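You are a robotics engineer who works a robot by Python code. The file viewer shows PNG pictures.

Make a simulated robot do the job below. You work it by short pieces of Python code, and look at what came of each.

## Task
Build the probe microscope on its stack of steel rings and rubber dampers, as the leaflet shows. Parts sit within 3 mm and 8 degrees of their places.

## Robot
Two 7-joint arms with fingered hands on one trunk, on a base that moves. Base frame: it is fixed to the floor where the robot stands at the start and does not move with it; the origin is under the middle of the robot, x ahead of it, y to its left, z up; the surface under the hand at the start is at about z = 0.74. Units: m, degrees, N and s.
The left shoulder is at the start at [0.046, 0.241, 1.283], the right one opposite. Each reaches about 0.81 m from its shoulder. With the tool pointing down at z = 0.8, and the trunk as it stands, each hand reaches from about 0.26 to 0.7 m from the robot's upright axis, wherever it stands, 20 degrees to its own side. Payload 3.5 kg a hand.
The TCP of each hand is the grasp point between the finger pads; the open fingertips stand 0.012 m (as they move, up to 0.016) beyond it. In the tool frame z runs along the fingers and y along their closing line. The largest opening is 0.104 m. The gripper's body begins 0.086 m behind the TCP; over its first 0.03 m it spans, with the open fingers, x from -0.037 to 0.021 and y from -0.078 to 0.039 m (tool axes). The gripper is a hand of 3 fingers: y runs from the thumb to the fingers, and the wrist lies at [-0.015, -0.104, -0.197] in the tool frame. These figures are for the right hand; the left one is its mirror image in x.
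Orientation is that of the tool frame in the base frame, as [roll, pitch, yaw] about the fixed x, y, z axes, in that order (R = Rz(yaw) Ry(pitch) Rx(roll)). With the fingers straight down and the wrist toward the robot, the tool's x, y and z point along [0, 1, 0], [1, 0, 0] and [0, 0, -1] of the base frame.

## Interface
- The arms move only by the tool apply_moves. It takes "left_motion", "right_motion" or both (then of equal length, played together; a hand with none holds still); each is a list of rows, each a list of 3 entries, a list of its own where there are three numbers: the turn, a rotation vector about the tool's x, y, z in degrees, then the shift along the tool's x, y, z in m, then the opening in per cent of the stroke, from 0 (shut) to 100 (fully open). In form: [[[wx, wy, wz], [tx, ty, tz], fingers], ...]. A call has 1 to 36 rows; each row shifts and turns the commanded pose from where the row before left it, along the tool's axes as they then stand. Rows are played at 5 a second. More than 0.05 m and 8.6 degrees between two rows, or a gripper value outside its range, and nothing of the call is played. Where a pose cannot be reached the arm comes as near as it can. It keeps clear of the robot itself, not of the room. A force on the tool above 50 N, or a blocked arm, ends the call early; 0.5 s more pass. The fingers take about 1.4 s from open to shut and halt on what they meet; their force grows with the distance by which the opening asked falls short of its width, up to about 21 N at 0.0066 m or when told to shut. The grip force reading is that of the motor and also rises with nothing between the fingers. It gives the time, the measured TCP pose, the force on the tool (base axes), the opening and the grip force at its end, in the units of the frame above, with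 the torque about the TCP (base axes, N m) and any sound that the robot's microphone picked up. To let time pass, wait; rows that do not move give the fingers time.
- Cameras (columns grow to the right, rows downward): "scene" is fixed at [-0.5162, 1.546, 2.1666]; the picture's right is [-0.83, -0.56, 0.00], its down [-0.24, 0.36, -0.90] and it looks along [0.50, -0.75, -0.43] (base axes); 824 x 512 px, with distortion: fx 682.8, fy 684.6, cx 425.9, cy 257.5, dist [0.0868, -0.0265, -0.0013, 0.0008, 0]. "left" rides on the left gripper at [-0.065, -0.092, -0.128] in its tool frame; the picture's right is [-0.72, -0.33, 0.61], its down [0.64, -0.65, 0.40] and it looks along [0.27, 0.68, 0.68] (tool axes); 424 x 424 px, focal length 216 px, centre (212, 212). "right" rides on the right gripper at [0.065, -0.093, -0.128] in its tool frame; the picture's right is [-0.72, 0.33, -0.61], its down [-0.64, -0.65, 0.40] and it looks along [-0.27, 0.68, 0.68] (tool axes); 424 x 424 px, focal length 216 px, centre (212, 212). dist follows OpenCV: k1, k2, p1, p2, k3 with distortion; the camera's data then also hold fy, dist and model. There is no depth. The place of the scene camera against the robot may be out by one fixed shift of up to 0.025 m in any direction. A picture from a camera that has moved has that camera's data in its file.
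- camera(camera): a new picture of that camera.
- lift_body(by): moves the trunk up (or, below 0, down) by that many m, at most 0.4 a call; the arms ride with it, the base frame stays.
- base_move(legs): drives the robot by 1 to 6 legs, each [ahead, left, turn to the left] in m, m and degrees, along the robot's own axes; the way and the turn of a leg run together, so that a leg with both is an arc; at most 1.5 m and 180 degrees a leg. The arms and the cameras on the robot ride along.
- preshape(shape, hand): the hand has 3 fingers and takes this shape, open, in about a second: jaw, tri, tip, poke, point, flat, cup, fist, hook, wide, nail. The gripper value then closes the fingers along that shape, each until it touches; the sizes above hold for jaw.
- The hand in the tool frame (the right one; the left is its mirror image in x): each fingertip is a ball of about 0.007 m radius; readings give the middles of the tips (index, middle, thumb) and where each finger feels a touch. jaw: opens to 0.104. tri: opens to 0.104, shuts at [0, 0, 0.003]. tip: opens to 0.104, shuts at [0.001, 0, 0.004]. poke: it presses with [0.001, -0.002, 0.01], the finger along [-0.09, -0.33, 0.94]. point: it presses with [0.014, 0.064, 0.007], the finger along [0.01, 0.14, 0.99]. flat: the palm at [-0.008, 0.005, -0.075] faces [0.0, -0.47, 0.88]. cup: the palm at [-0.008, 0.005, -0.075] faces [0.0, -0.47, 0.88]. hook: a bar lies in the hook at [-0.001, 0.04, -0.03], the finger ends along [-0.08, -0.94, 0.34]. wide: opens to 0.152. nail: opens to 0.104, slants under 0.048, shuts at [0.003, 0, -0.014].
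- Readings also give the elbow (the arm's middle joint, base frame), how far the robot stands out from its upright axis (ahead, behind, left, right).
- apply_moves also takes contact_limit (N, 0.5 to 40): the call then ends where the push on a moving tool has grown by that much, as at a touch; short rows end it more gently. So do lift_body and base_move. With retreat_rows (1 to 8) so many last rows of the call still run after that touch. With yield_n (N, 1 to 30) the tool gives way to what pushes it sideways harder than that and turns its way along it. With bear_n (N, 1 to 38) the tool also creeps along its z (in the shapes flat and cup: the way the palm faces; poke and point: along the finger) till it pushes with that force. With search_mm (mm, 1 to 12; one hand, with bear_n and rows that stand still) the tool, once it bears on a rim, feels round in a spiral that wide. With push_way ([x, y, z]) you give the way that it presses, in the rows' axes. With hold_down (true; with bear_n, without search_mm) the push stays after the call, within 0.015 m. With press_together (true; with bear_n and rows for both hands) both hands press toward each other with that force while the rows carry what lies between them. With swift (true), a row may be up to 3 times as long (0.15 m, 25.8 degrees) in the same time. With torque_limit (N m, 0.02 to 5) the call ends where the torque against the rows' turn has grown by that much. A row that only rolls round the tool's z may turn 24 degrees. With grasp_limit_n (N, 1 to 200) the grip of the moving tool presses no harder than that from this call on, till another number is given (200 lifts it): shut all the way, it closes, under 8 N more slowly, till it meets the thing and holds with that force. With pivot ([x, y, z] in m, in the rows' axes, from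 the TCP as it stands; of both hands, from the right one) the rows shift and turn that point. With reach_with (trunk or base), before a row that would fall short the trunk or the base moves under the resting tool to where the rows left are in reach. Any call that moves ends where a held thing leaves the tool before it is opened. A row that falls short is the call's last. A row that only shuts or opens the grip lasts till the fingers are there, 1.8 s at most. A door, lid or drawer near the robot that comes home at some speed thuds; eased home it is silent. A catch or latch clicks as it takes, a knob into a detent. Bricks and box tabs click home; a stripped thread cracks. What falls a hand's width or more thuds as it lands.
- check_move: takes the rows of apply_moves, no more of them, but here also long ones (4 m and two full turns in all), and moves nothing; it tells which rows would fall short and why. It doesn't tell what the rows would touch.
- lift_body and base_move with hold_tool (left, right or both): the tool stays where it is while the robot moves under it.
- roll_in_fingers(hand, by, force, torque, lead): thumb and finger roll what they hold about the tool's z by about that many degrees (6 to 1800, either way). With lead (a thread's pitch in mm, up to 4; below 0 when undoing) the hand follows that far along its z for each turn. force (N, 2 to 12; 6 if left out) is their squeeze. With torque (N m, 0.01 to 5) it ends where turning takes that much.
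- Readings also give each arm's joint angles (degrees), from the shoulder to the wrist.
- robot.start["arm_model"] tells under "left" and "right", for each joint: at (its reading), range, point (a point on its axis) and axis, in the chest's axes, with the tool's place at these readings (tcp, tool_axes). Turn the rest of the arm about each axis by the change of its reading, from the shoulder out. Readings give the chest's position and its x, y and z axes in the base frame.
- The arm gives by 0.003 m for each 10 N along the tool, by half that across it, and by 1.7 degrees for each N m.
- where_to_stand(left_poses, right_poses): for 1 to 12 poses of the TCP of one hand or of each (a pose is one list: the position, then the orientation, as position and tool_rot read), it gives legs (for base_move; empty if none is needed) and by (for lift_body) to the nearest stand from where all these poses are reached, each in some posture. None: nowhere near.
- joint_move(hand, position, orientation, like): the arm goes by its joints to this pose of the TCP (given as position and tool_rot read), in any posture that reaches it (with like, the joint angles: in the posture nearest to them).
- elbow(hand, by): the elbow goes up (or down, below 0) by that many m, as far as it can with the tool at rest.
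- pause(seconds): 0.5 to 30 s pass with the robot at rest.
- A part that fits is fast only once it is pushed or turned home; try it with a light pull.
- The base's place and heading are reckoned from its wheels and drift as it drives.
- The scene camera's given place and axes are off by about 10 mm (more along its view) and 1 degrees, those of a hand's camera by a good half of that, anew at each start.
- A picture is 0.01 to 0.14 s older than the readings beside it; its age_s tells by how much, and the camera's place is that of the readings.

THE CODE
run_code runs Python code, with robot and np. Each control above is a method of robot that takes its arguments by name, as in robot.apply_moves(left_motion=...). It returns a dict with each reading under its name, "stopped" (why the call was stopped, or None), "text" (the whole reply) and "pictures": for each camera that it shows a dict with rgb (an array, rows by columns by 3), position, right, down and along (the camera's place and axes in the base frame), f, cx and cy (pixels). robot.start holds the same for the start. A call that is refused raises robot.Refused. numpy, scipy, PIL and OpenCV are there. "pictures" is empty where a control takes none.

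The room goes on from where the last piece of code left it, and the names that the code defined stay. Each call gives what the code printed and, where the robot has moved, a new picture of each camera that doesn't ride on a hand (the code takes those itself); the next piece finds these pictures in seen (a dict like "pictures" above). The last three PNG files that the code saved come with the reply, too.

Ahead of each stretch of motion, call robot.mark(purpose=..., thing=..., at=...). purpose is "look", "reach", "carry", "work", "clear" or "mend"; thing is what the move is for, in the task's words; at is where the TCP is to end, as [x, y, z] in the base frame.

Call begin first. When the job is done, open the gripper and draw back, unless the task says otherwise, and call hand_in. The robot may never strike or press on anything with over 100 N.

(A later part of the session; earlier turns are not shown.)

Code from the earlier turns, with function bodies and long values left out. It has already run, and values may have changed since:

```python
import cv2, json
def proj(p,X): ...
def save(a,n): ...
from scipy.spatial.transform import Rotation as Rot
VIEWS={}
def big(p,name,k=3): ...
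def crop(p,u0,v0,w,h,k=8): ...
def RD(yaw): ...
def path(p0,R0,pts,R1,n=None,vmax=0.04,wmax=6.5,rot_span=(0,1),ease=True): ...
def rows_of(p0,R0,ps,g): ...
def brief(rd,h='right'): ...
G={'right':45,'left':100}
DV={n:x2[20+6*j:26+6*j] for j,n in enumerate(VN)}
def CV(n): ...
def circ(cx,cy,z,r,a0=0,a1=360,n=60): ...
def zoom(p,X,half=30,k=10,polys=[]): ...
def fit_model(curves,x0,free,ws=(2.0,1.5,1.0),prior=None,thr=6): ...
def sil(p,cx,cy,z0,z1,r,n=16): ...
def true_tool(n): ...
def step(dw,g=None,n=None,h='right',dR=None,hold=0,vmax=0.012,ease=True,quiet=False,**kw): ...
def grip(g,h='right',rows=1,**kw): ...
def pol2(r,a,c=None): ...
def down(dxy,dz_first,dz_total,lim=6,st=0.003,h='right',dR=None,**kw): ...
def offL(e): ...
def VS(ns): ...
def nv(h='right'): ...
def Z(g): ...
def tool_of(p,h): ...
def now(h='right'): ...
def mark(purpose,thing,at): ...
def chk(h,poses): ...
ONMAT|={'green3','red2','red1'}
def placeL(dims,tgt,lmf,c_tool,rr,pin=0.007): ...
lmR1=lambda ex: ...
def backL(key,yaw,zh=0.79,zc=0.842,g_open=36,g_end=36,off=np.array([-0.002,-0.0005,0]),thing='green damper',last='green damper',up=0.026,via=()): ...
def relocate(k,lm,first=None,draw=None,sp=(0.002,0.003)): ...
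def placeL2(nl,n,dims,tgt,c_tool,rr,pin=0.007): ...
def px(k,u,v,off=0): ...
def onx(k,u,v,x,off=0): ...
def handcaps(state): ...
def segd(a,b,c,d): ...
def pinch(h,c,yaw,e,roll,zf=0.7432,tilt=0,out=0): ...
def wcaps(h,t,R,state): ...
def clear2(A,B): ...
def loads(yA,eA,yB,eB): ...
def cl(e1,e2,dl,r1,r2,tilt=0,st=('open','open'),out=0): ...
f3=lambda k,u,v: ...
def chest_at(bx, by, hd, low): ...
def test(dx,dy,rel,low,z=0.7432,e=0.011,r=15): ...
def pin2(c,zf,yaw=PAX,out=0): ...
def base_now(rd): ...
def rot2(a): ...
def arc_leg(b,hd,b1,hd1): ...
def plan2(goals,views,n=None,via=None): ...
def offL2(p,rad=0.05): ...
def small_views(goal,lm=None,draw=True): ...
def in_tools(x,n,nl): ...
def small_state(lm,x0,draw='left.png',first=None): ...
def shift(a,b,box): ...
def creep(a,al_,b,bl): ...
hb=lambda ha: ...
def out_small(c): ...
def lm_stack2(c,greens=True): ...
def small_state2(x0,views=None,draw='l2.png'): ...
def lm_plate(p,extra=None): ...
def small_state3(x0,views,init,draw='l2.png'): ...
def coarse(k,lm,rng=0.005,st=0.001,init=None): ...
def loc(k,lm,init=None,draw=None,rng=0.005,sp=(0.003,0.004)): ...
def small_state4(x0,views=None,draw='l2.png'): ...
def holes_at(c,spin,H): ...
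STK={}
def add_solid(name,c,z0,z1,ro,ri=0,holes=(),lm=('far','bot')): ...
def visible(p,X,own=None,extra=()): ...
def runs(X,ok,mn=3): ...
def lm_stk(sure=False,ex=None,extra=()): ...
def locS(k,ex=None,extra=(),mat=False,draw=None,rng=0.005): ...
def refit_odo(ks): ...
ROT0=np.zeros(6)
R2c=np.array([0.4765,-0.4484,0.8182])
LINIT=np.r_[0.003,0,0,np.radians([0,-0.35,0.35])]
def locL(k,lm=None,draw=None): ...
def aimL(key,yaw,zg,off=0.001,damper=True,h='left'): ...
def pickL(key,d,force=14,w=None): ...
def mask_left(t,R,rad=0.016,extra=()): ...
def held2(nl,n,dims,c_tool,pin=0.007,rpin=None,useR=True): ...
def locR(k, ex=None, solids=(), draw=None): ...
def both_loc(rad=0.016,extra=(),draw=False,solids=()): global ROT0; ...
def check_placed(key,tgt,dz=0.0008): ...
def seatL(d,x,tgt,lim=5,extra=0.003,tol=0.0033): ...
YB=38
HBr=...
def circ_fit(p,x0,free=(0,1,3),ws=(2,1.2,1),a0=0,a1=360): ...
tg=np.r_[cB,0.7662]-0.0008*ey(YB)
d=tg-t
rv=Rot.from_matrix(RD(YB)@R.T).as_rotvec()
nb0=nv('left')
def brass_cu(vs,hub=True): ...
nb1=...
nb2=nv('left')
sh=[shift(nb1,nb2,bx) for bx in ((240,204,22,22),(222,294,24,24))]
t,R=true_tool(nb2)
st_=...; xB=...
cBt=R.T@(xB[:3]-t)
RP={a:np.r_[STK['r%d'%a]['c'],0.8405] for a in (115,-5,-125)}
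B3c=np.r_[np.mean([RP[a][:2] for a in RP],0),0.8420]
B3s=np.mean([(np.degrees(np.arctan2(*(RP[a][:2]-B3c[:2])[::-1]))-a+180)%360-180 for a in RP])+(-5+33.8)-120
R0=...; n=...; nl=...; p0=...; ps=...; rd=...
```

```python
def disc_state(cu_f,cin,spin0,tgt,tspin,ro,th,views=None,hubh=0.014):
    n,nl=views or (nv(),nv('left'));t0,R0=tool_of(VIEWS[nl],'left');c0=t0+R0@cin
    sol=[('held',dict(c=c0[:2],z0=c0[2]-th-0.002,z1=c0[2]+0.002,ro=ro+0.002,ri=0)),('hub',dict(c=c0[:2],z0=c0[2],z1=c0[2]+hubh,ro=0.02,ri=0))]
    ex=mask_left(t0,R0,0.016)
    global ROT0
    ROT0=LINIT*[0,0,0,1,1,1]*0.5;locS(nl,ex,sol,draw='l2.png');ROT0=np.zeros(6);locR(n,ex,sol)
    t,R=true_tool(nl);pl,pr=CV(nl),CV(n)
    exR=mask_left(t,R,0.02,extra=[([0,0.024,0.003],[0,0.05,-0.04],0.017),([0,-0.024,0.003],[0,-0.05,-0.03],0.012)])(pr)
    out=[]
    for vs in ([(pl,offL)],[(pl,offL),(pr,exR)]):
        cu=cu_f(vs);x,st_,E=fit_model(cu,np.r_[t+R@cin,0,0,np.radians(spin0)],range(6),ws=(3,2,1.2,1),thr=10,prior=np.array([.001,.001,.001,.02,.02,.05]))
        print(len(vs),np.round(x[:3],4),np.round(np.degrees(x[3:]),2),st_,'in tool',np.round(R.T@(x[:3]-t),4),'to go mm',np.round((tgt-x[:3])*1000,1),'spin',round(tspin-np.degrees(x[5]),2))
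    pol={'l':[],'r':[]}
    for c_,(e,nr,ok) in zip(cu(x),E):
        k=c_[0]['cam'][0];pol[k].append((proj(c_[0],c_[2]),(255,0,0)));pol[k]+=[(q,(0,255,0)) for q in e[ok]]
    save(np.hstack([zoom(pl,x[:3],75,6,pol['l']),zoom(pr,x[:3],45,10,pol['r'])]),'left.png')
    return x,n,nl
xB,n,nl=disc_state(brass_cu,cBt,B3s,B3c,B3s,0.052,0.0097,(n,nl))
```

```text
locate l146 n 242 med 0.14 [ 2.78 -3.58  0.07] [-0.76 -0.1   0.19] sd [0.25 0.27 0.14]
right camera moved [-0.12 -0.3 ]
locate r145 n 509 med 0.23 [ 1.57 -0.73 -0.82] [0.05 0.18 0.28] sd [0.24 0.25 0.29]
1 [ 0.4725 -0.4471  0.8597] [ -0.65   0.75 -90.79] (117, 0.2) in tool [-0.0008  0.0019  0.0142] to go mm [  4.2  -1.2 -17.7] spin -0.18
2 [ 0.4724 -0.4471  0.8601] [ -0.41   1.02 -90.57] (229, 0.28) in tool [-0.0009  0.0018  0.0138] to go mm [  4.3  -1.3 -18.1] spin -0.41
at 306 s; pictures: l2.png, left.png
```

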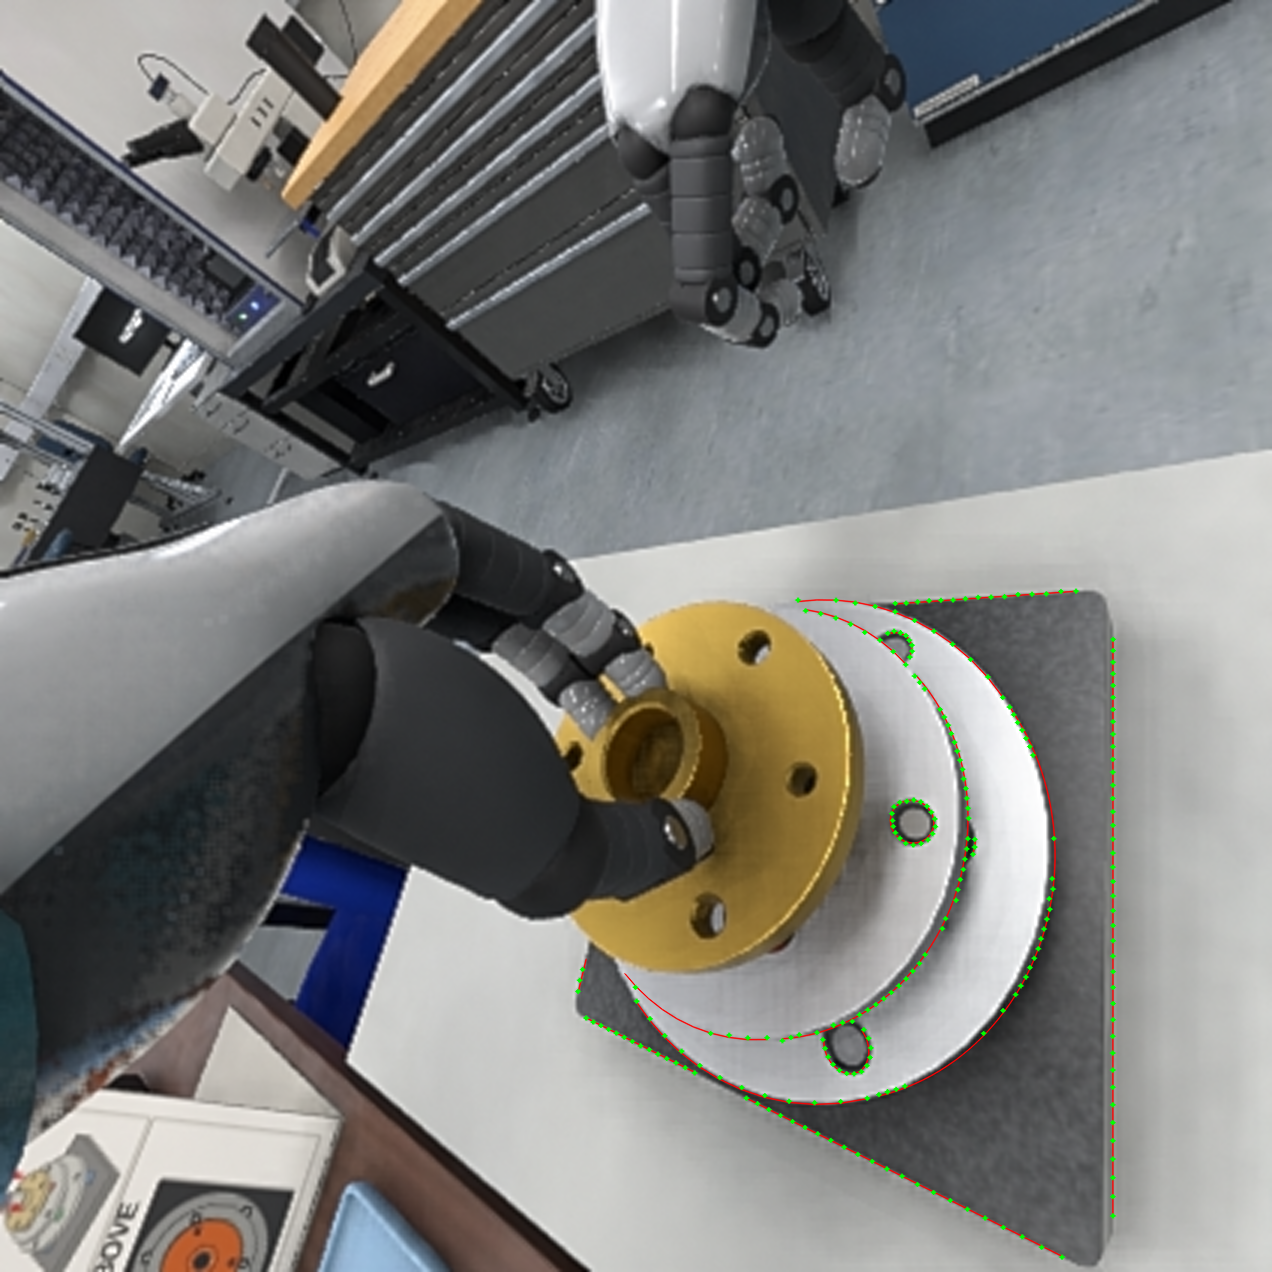

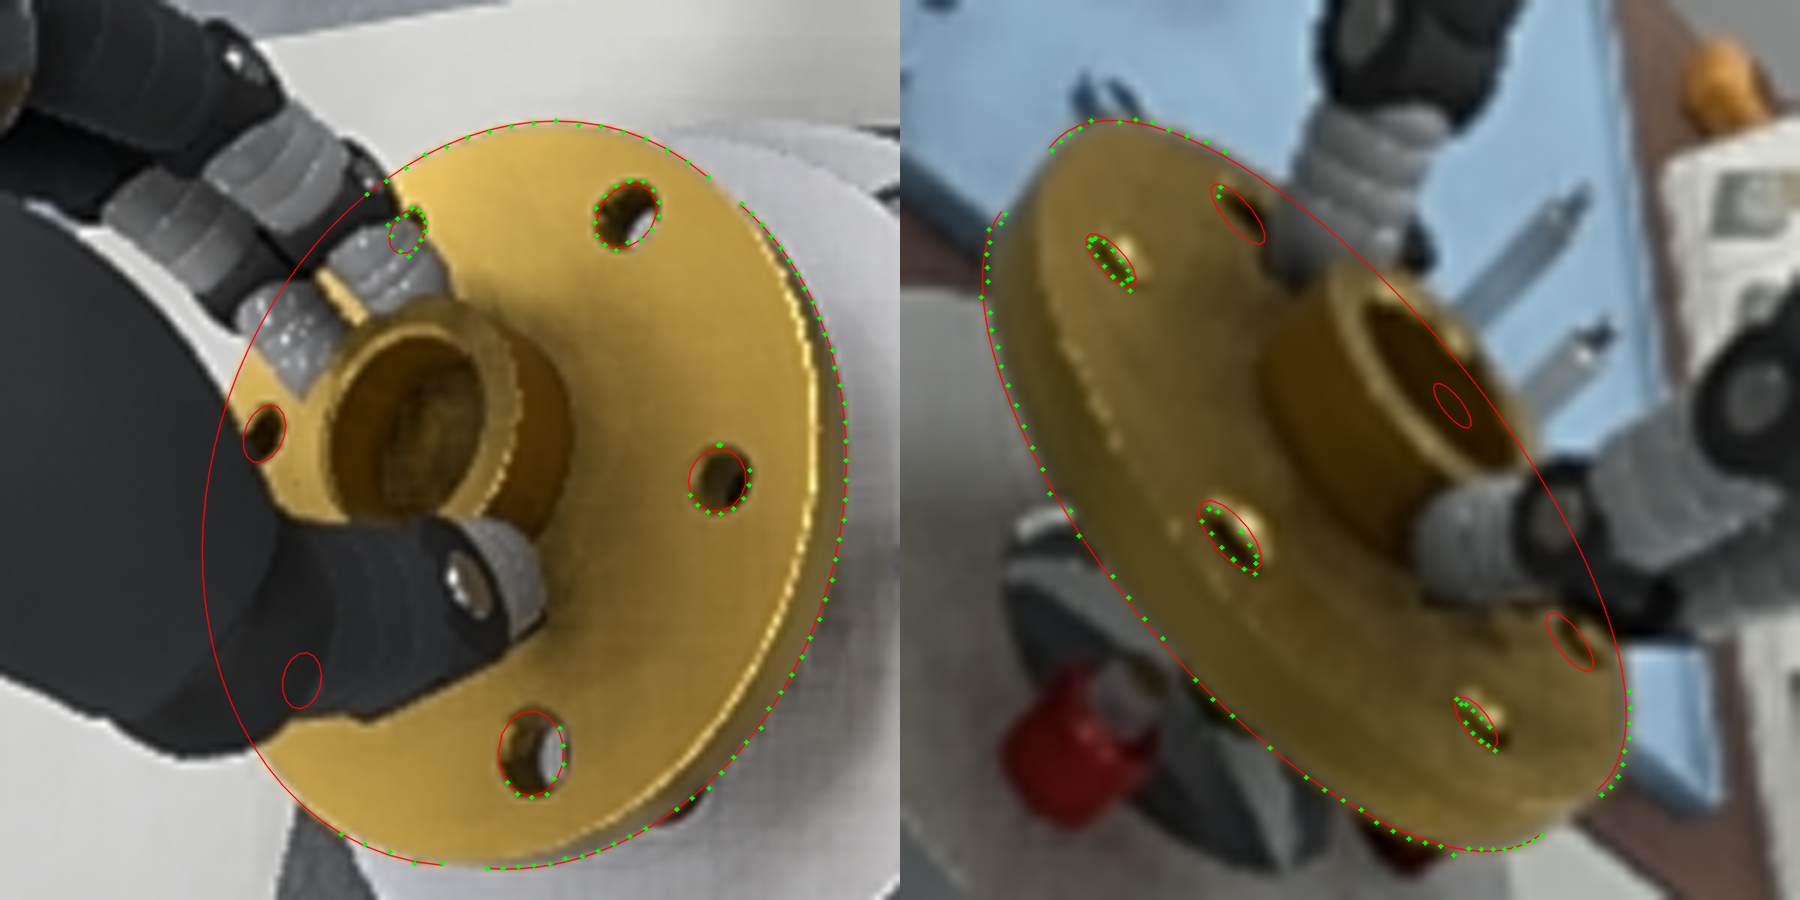

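```python
def relL(d,rot,piv,n=4,hold=1,**kw):
    p0,R0=now('left');ps=[]
    for u in np.arange(1,n+1)/n:
        s_=0.5*u+0.5*(3*u*u-2*u**3);a=min(1,s_*1.25);Q=Rot.from_rotvec(np.array(rot)*a,degrees=True).as_matrix()
        ps.append((piv+Q@(p0-piv)+np.array(d)*[a,a,s_],Q@R0))
    rd=robot.apply_moves(left_motion=rows_of(p0,R0,ps+[ps[-1]]*hold,G['left']),**kw);brief(rd,'left');return rd
mark('carry','brass stage',now('left')[0]+[0.0042,-0.0012,-0.018])
rd=relL([0.004,-0.0012,-0.0068],[0.4,-0.7,-0.3],xB[:3])
xB,n,nl=disc_state(brass_cu,np.array([-0.0008,0.0019,0.014]),B3s,B3c,B3s,0.052,0.0097)
```

```text
{'stopped': None, 'time_s': 307.1, 'position': [0.4787, -0.4421, 0.8664], 'tool_rot': [-179.7, -1.0, 37.8], 'force': [0.5, 0.3, -6.8], 'moment': [0.03, 0.0, 0.01], 'opening': 0.0295, 'finger_force': 21.5, 'shape': 'tri', 'fingertips': [[-0.009, 0.0233, 0.0039], [0.0094, 0.0238, 0.0034], [0.0003, -0.0216, 0.003]], 'touch': [[-0.0079, 0.0204, 0.0039], [0.007, 0.0203, 0.0043], [-0.0013, -0.0163, 0.0034]], 'joint angles': [63.2, 6.6, -59.3, 84.7, 47.9, -70.8, 1.7], 'elbow': [0.2497, -0.1459, 0.996]}
  >> ["left joints allow a turn about the tool's z of: [60.0, -110.0]"]
locate l148 n 237 med 0.2 [ 1.12 -1.78  1.17] [-0.68 -0.11  0.18] sd [0.24 0.26 0.14]
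right camera moved [-0.16 -0.11]
locate r147 n 499 med 0.23 [ 1.57 -0.77 -0.94] [0.03 0.15 0.25] sd [0.23 0.26 0.29]
1 [ 0.4759 -0.4493  0.8519] [-7.000e-02 -5.000e-02 -9.142e+01] (118, 0.15) in tool [-0.0009  0.002   0.0144] to go mm [ 0.8  1.  -9.9] spin 0.45
2 [ 0.4758 -0.4492  0.8526] [  0.36  -0.45 -91.25] (236, 0.22) in tool [-0.0009  0.0018  0.0137] to go mm [  0.9   0.9 -10.6] spin 0.28
at 307 s; pictures: scene, l2.png, left.png
```

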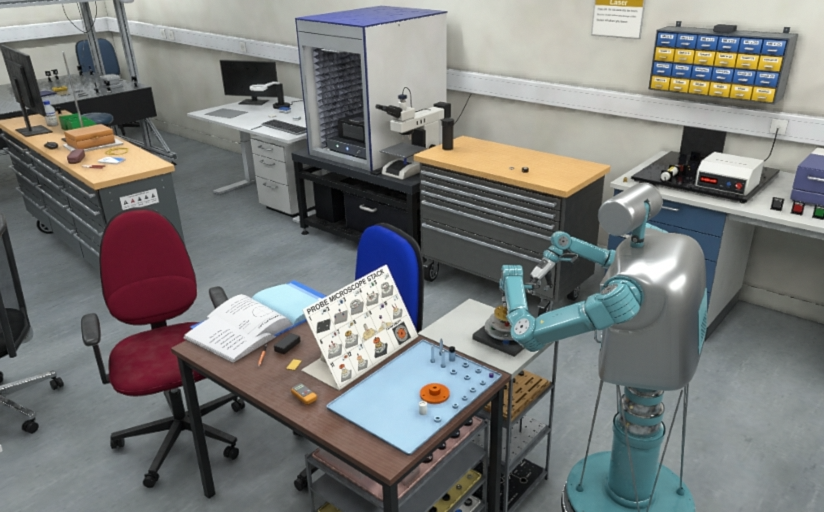

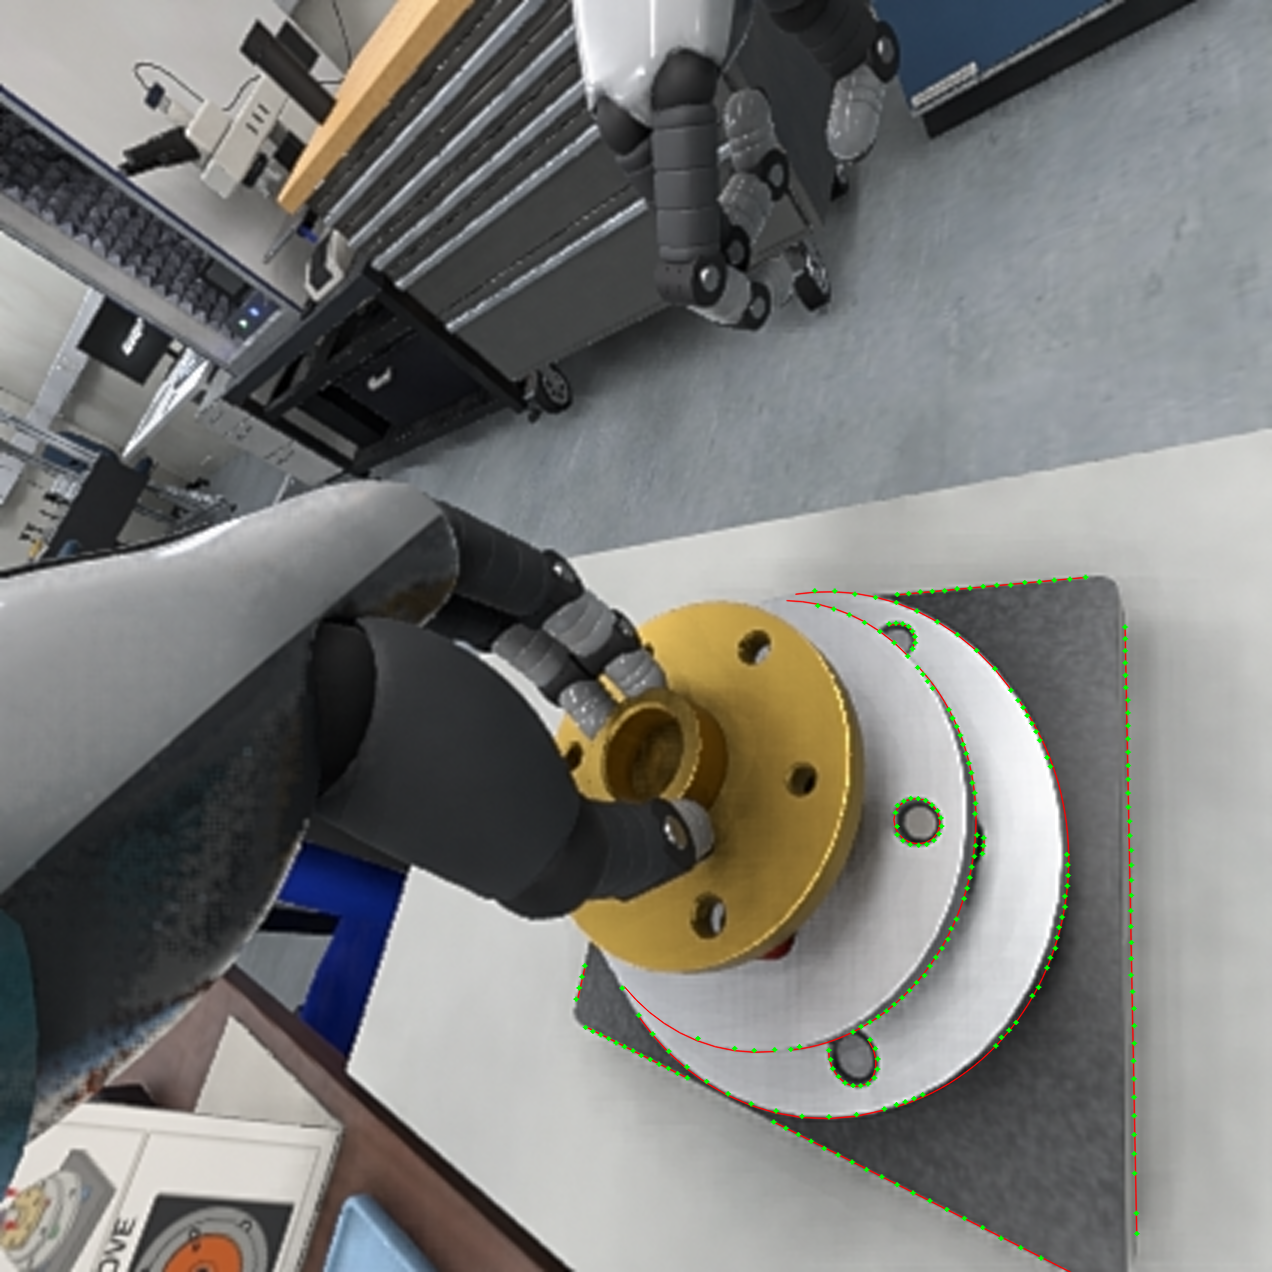

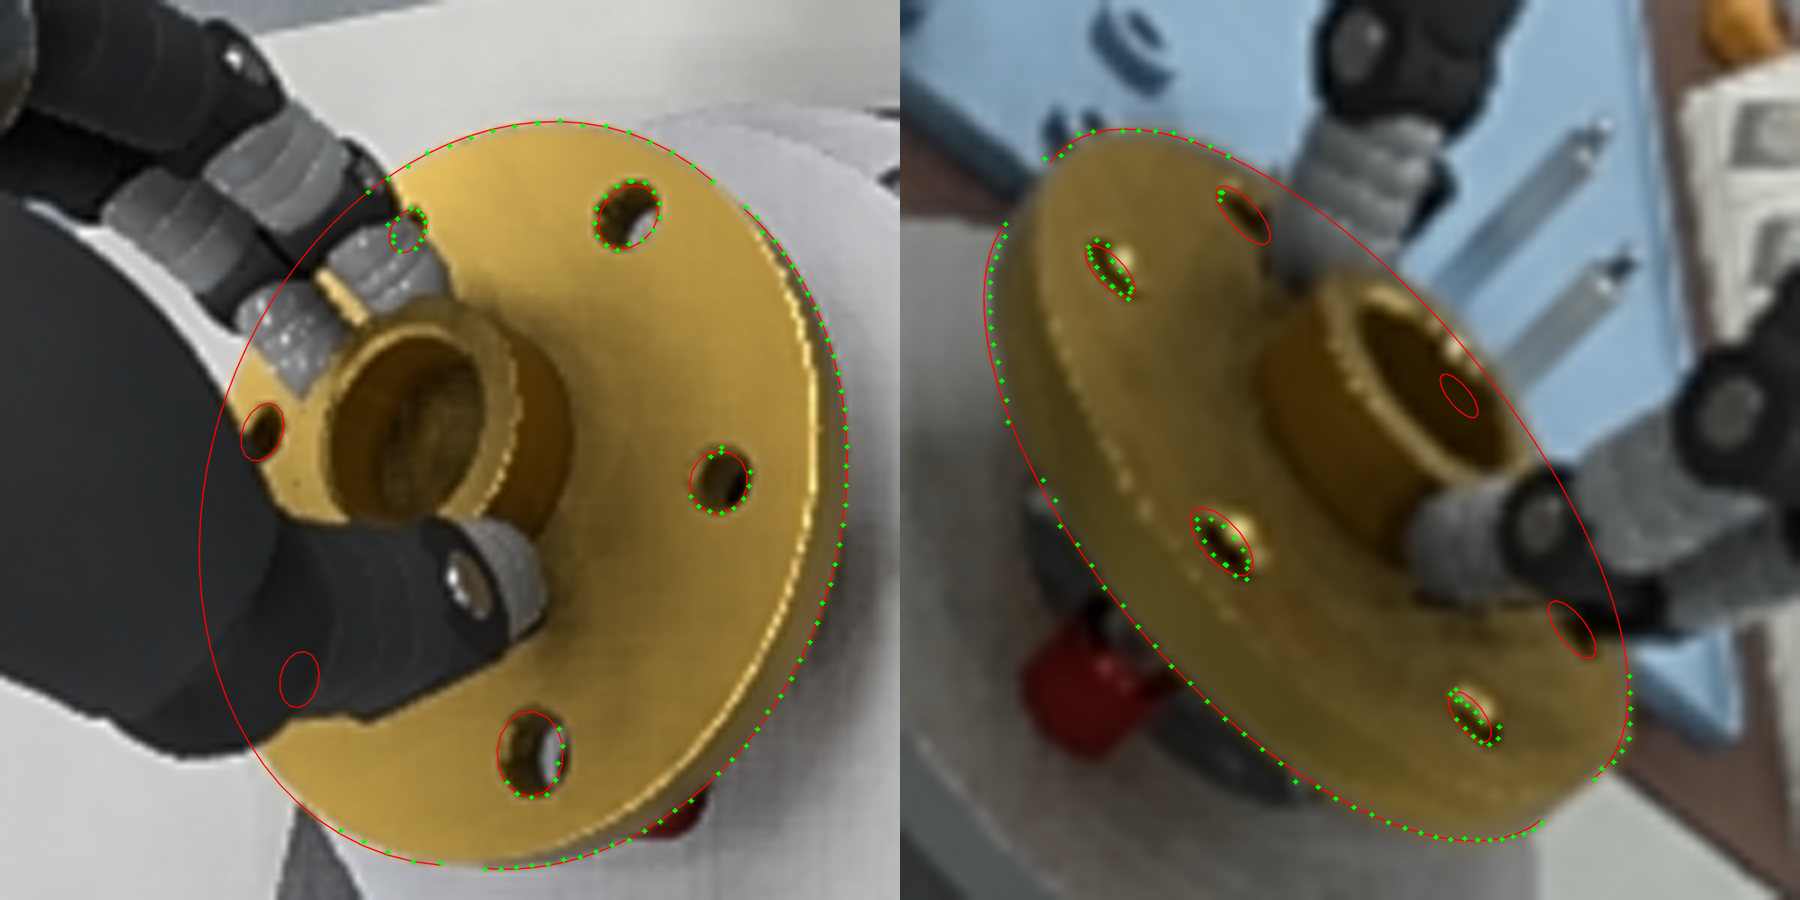

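```python
rd=down([0.0008,0.0009],0.0005,0.0142,lim=9,st=0.0023,h='left',dR=[0,0,0.3])
xB,n,nl=disc_state(brass_cu,np.array([-0.0008,0.0019,0.014]),B3s,B3c,B3s,0.052,0.0097)
```

```text
{'stopped': None, 'time_s': 309.2, 'position': [0.4802, -0.4415, 0.8566], 'tool_rot': [179.9, -0.9, 38.0], 'force': [0.4, 1.5, 0.1], 'moment': [0.02, 0.02, -0.01], 'opening': 0.0297, 'finger_force': 21.0, 'shape': 'tri', 'fingertips': [[-0.009, 0.0233, 0.0039], [0.0094, 0.0238, 0.0034], [0.0003, -0.0216, 0.003]], 'touch': [[-0.0082, 0.0204, 0.0041], [0.0079, 0.0193, 0.0042], [-0.0006, -0.0149, 0.0035]], 'joint angles': [62.1, 6.8, -59.5, 83.9, 47.2, -69.1, 1.1], 'elbow': [0.2445, -0.1449, 0.9933]}
  >> ["left joints allow a turn about the tool's z of: [60.0, -110.0]"]
  moved mm [  0.7   0.6 -12.6] at [ 0.4755 -0.447   0.8538]
locate l150 n 236 med 0.19 [ 1.51 -1.19 -0.57] [-0.66 -0.1   0.02] sd [0.28 0.24 0.13]
1 [ 0.4771 -0.4486  0.8423] [ -0.67  -0.66 -91.19] (120, 0.22) in tool [-0.0011  0.0017  0.0131] to go mm [-0.4  0.3 -0.3] spin 0.21
2 [ 0.4771 -0.4486  0.8423] [-4.000e-01 -1.000e-02 -9.109e+01] (232, 0.23) in tool [-0.0011  0.0017  0.0131] to go mm [-0.4  0.2 -0.3] spin 0.12
at 309 s; pictures: scene, l2.png, left.png
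```

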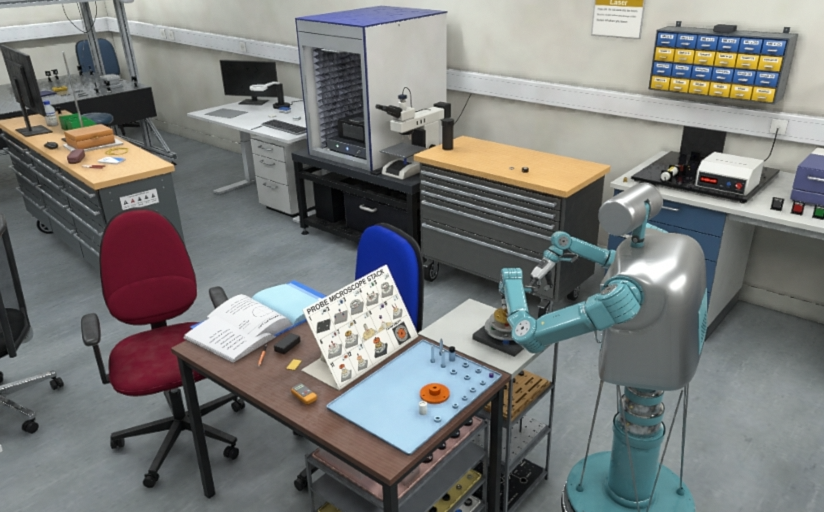

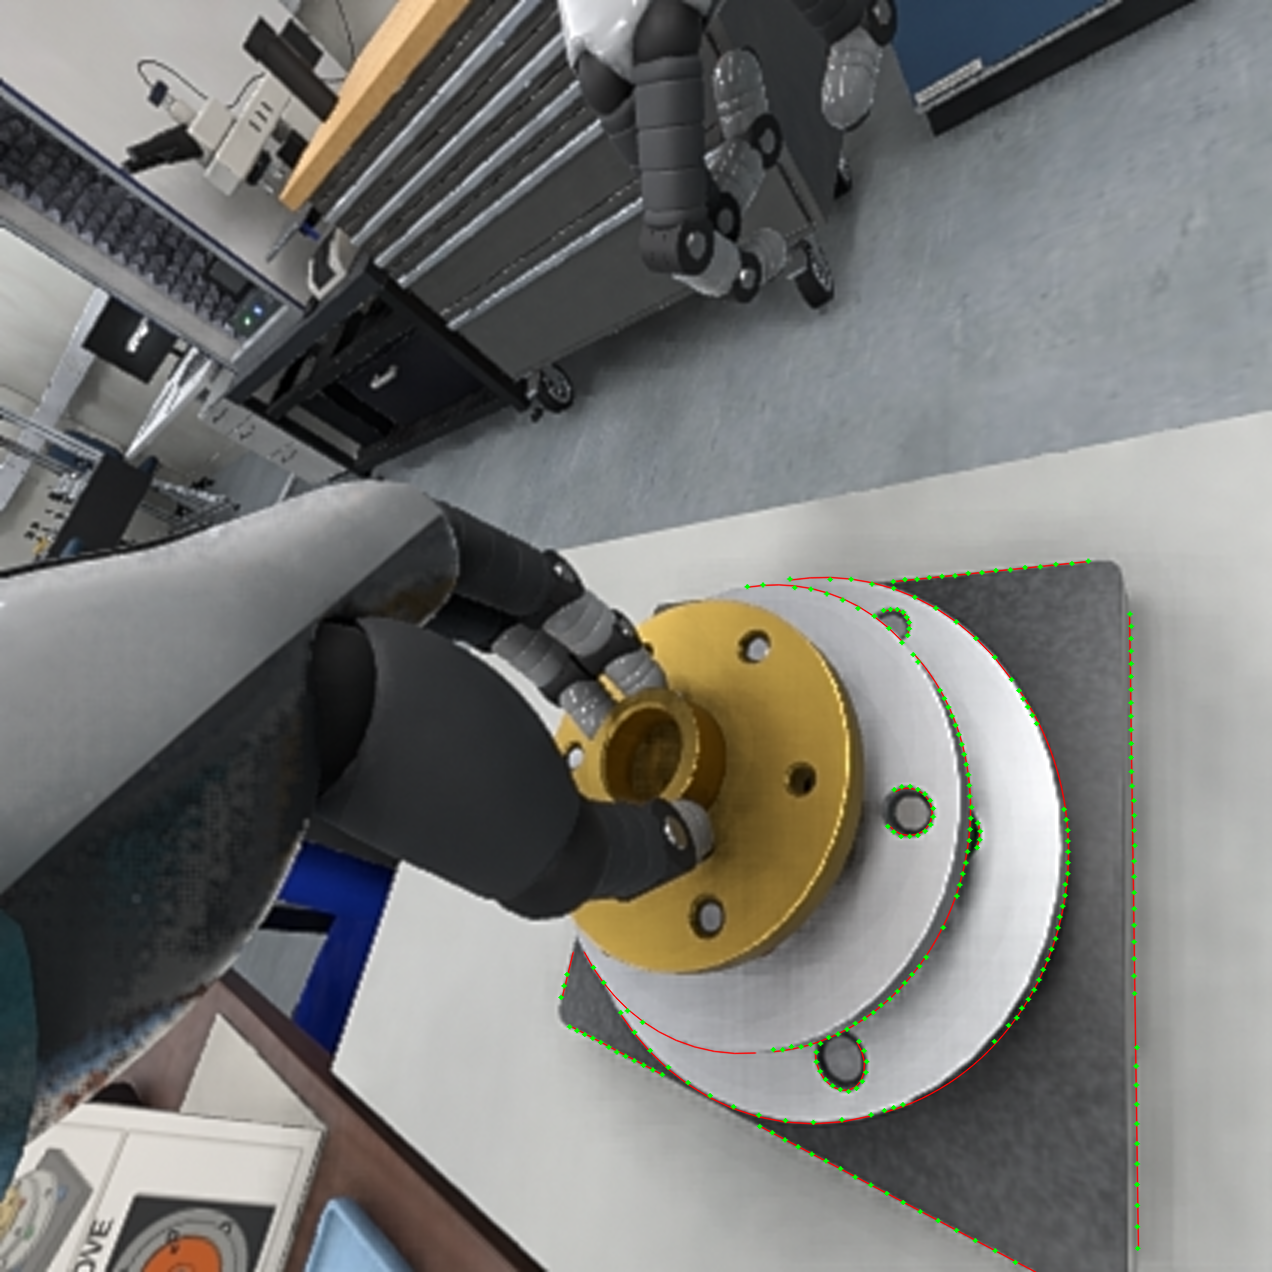

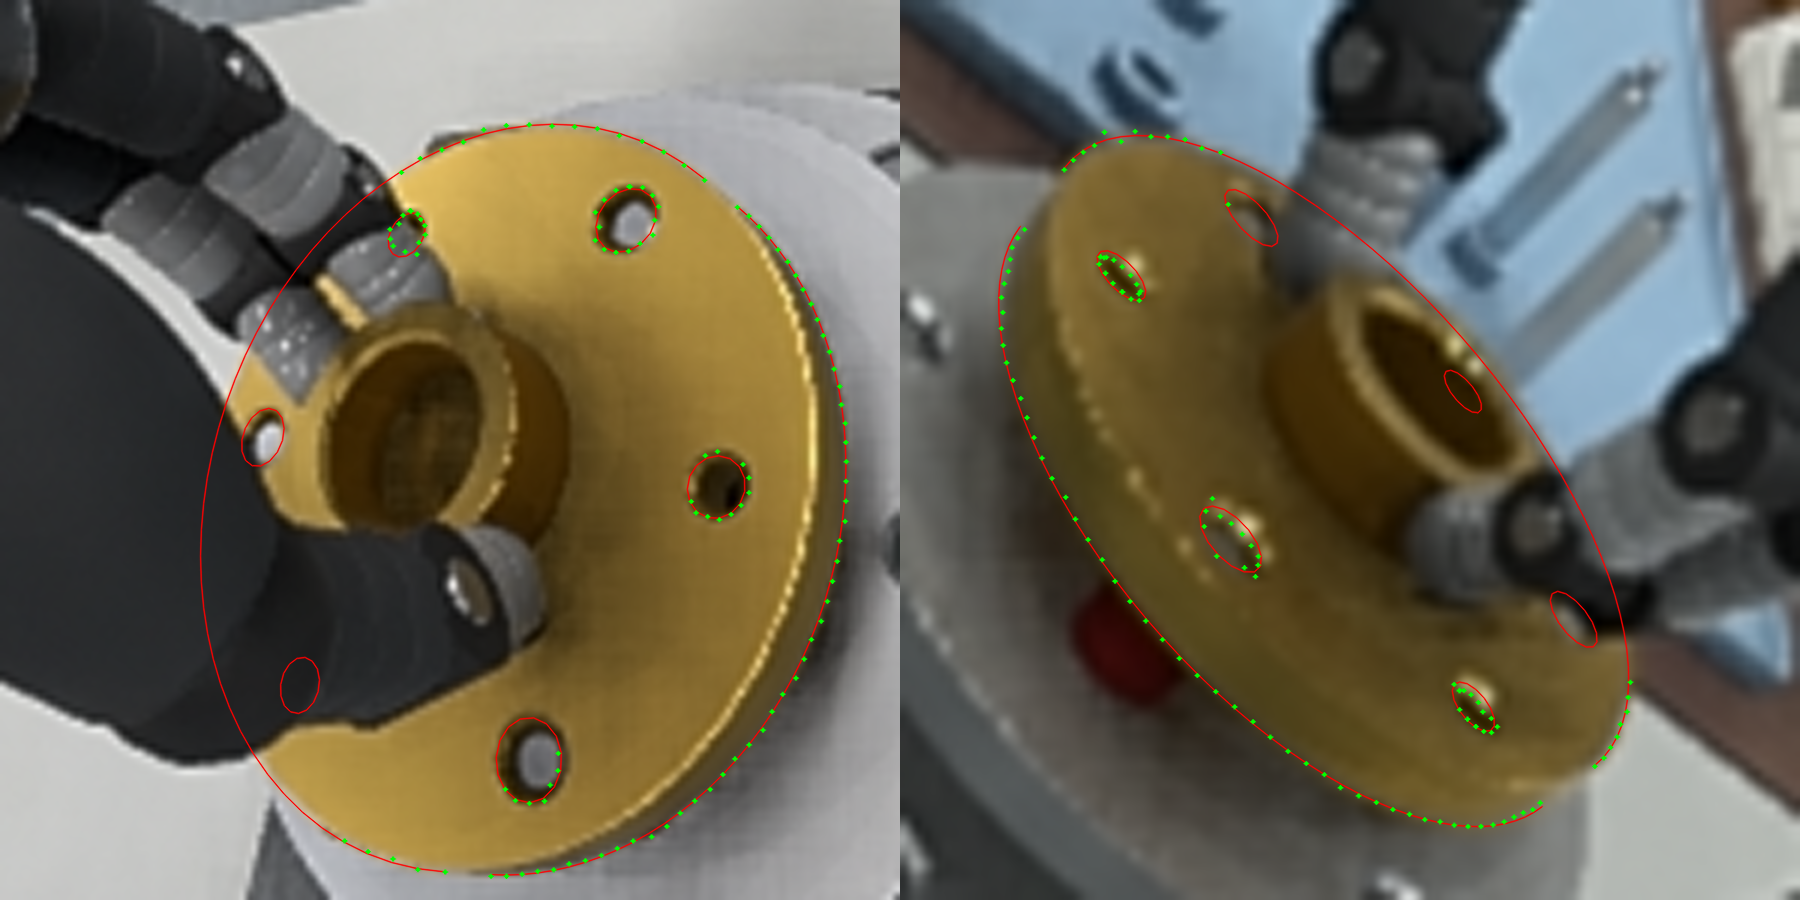

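```python
add_solid('brass',(0.4771,-0.4486),0.8326,0.8423,0.0519,0,holes_at((0.4771,-0.4486),-91.1,HBr))
add_solid('brhub',(0.4771,-0.4486),0.8423,0.856,0.0187,0.0145,(),lm=('far','s1','s2'))
print(STK['brass'])
n=nv();nl=nv('left');print(n,nl)
big(VIEWS[n],'right.png');big(VIEWS[nl],'left.png')
s=robot.camera(camera='scene');save(cv2.resize(s['pictures']['scene']['rgb'],None,fx=2,fy=2,interpolation=cv2.INTER_CUBIC),'scene.png')
```

```text
{'c': array([ 0.4771, -0.4486]), 'z0': 0.8326, 'z1': 0.8423, 'ro': 0.0519, 'ri': 0, 'holes': [array([ 0.45364202, -0.48222623,  0.0048    ]), array([ 0.51795016, -0.45210209,  0.0048    ]), array([ 0.45970782, -0.41147168,  0.0048    ]), array([ 0.43724619, -0.44518332,  0.0038    ]), array([ 0.49406798, -0.48482275,  0.0038    ]), array([ 0.49998583, -0.41579392,  0.0038    ])], 'lm': ('far', 'bot')}
r151 l152
at 309 s; pictures: right.png, left.png, scene.png
```

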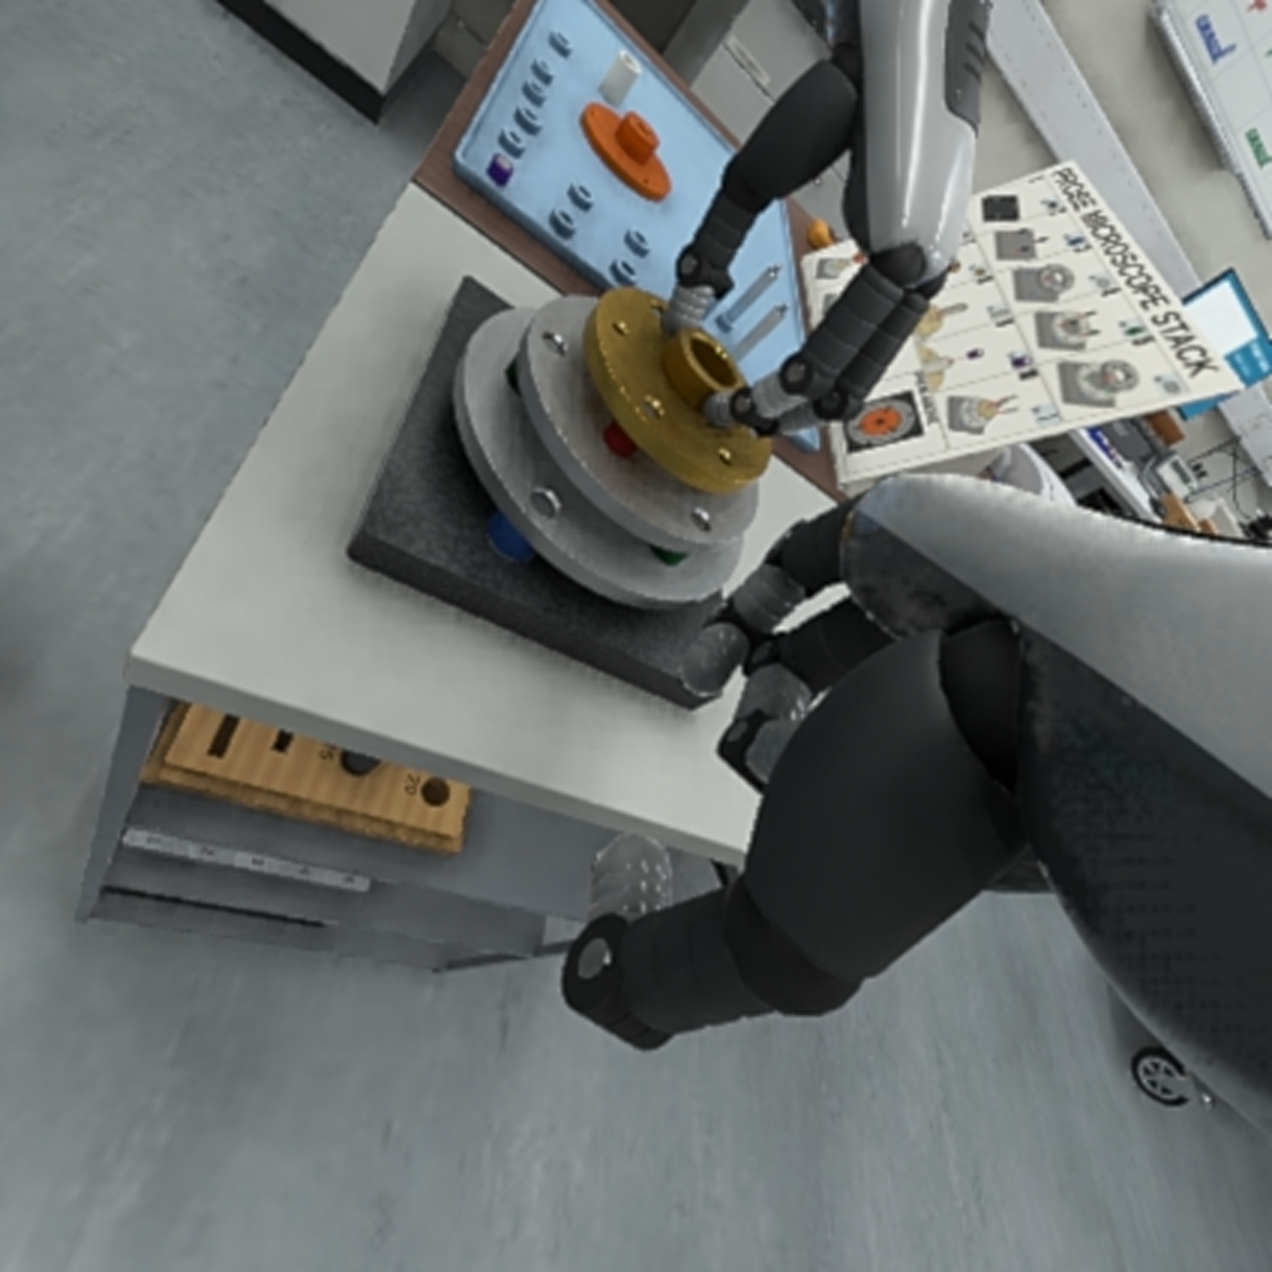

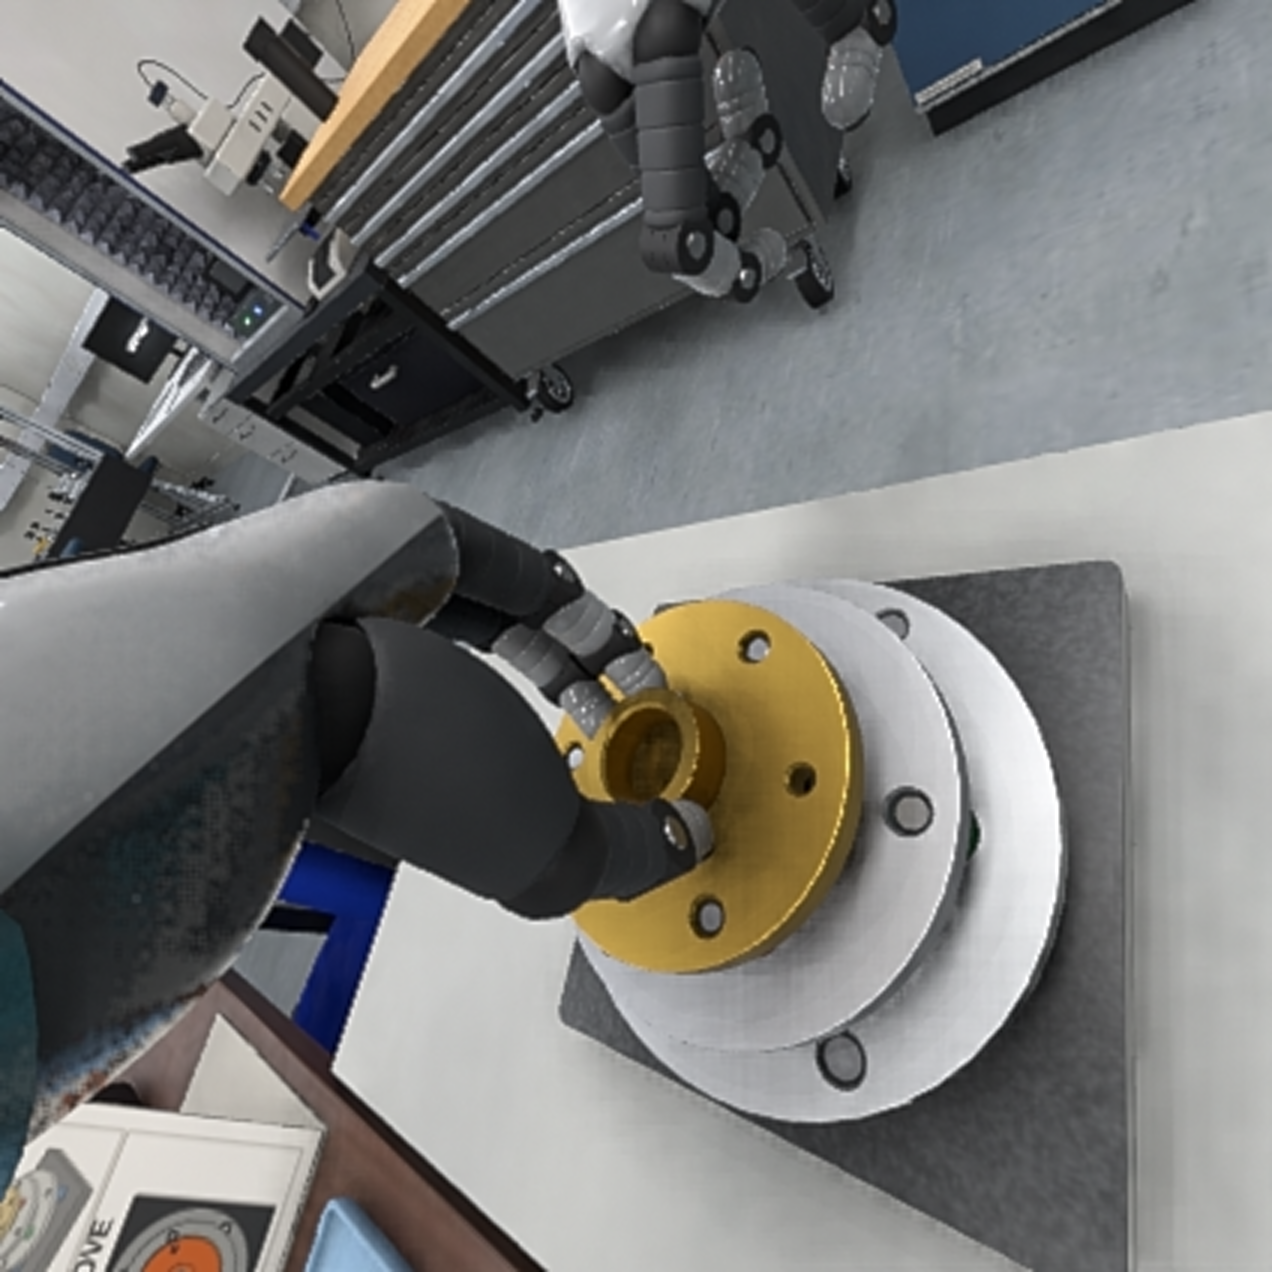

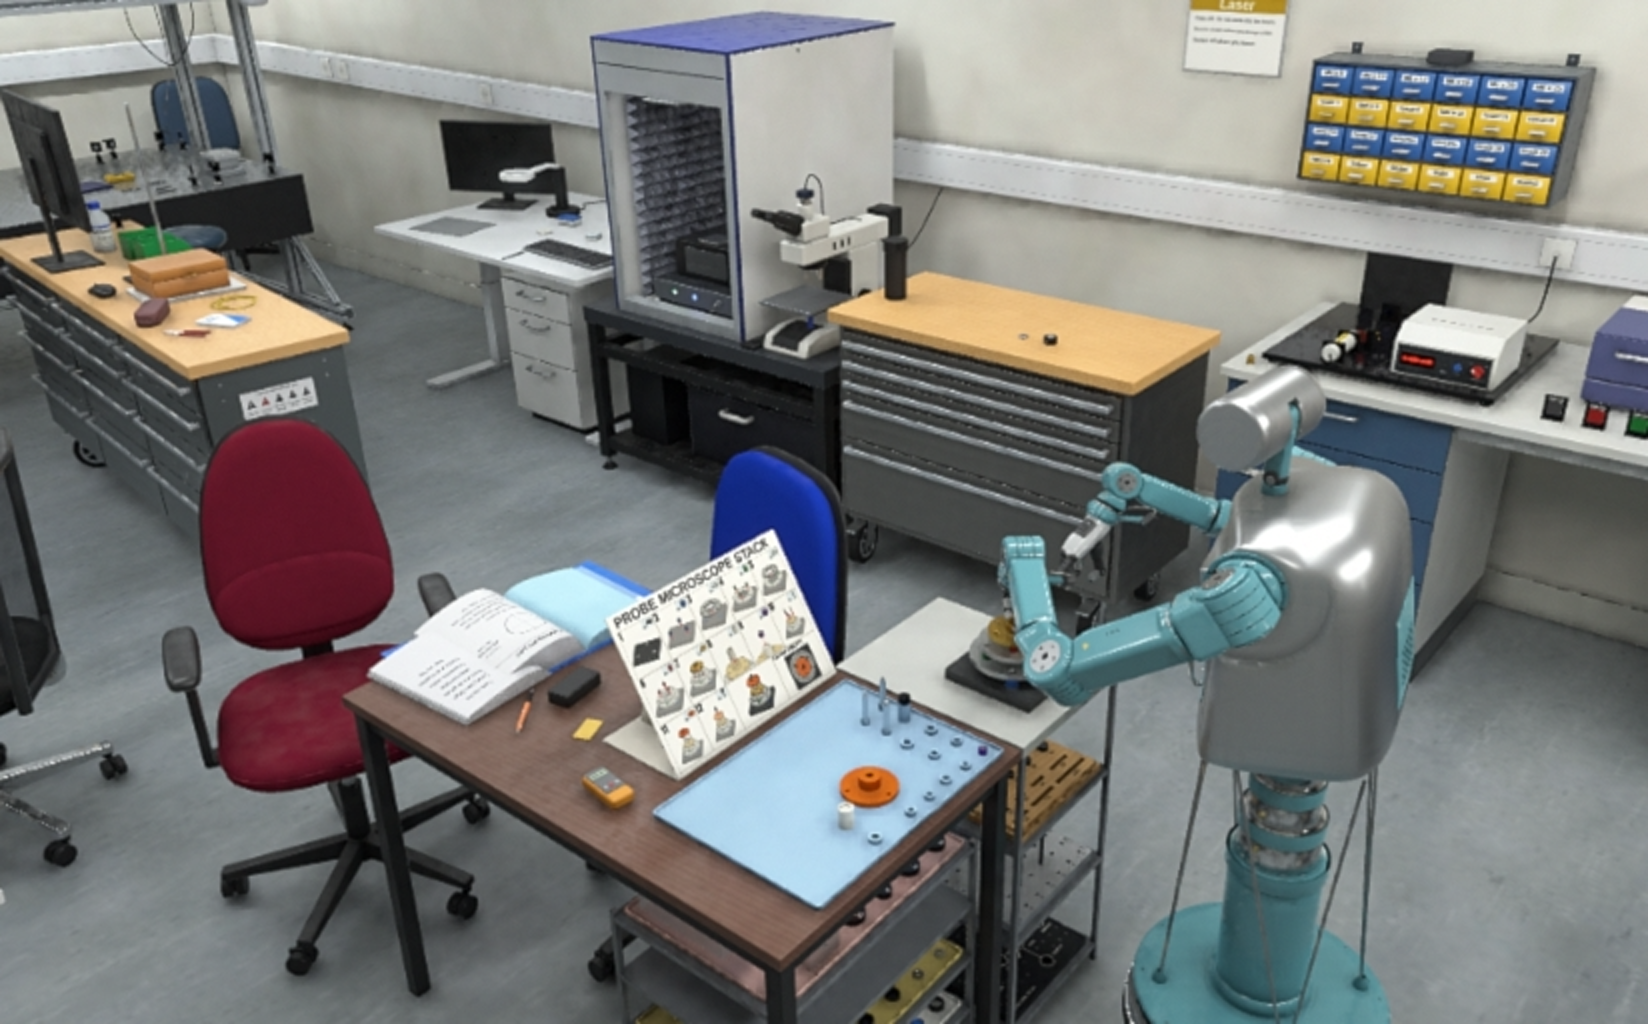

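```python
t=chk('left',[((0.4755,-0.447,0.885),-53),((0.485,-0.2,0.89),-15),((0.492,0.095,0.80),20),((0.492,0.095,0.775),20),((0.485,-0.2,0.90),-15),((0.476,-0.448,0.90),-45),((0.476,-0.448,0.874),-45)])
if 'short' not in t or 'no row' in t.lower() or 'all' in t.lower(): print('ok?')
```

```text
left every row is in reach
left fingertips at the last pose, as now bent (base frame): [[0.492, -0.466, 0.869], [0.504, -0.453, 0.869], [0.466, -0.428, 0.871]]
ok?
at 309 s; pictures: scene
```

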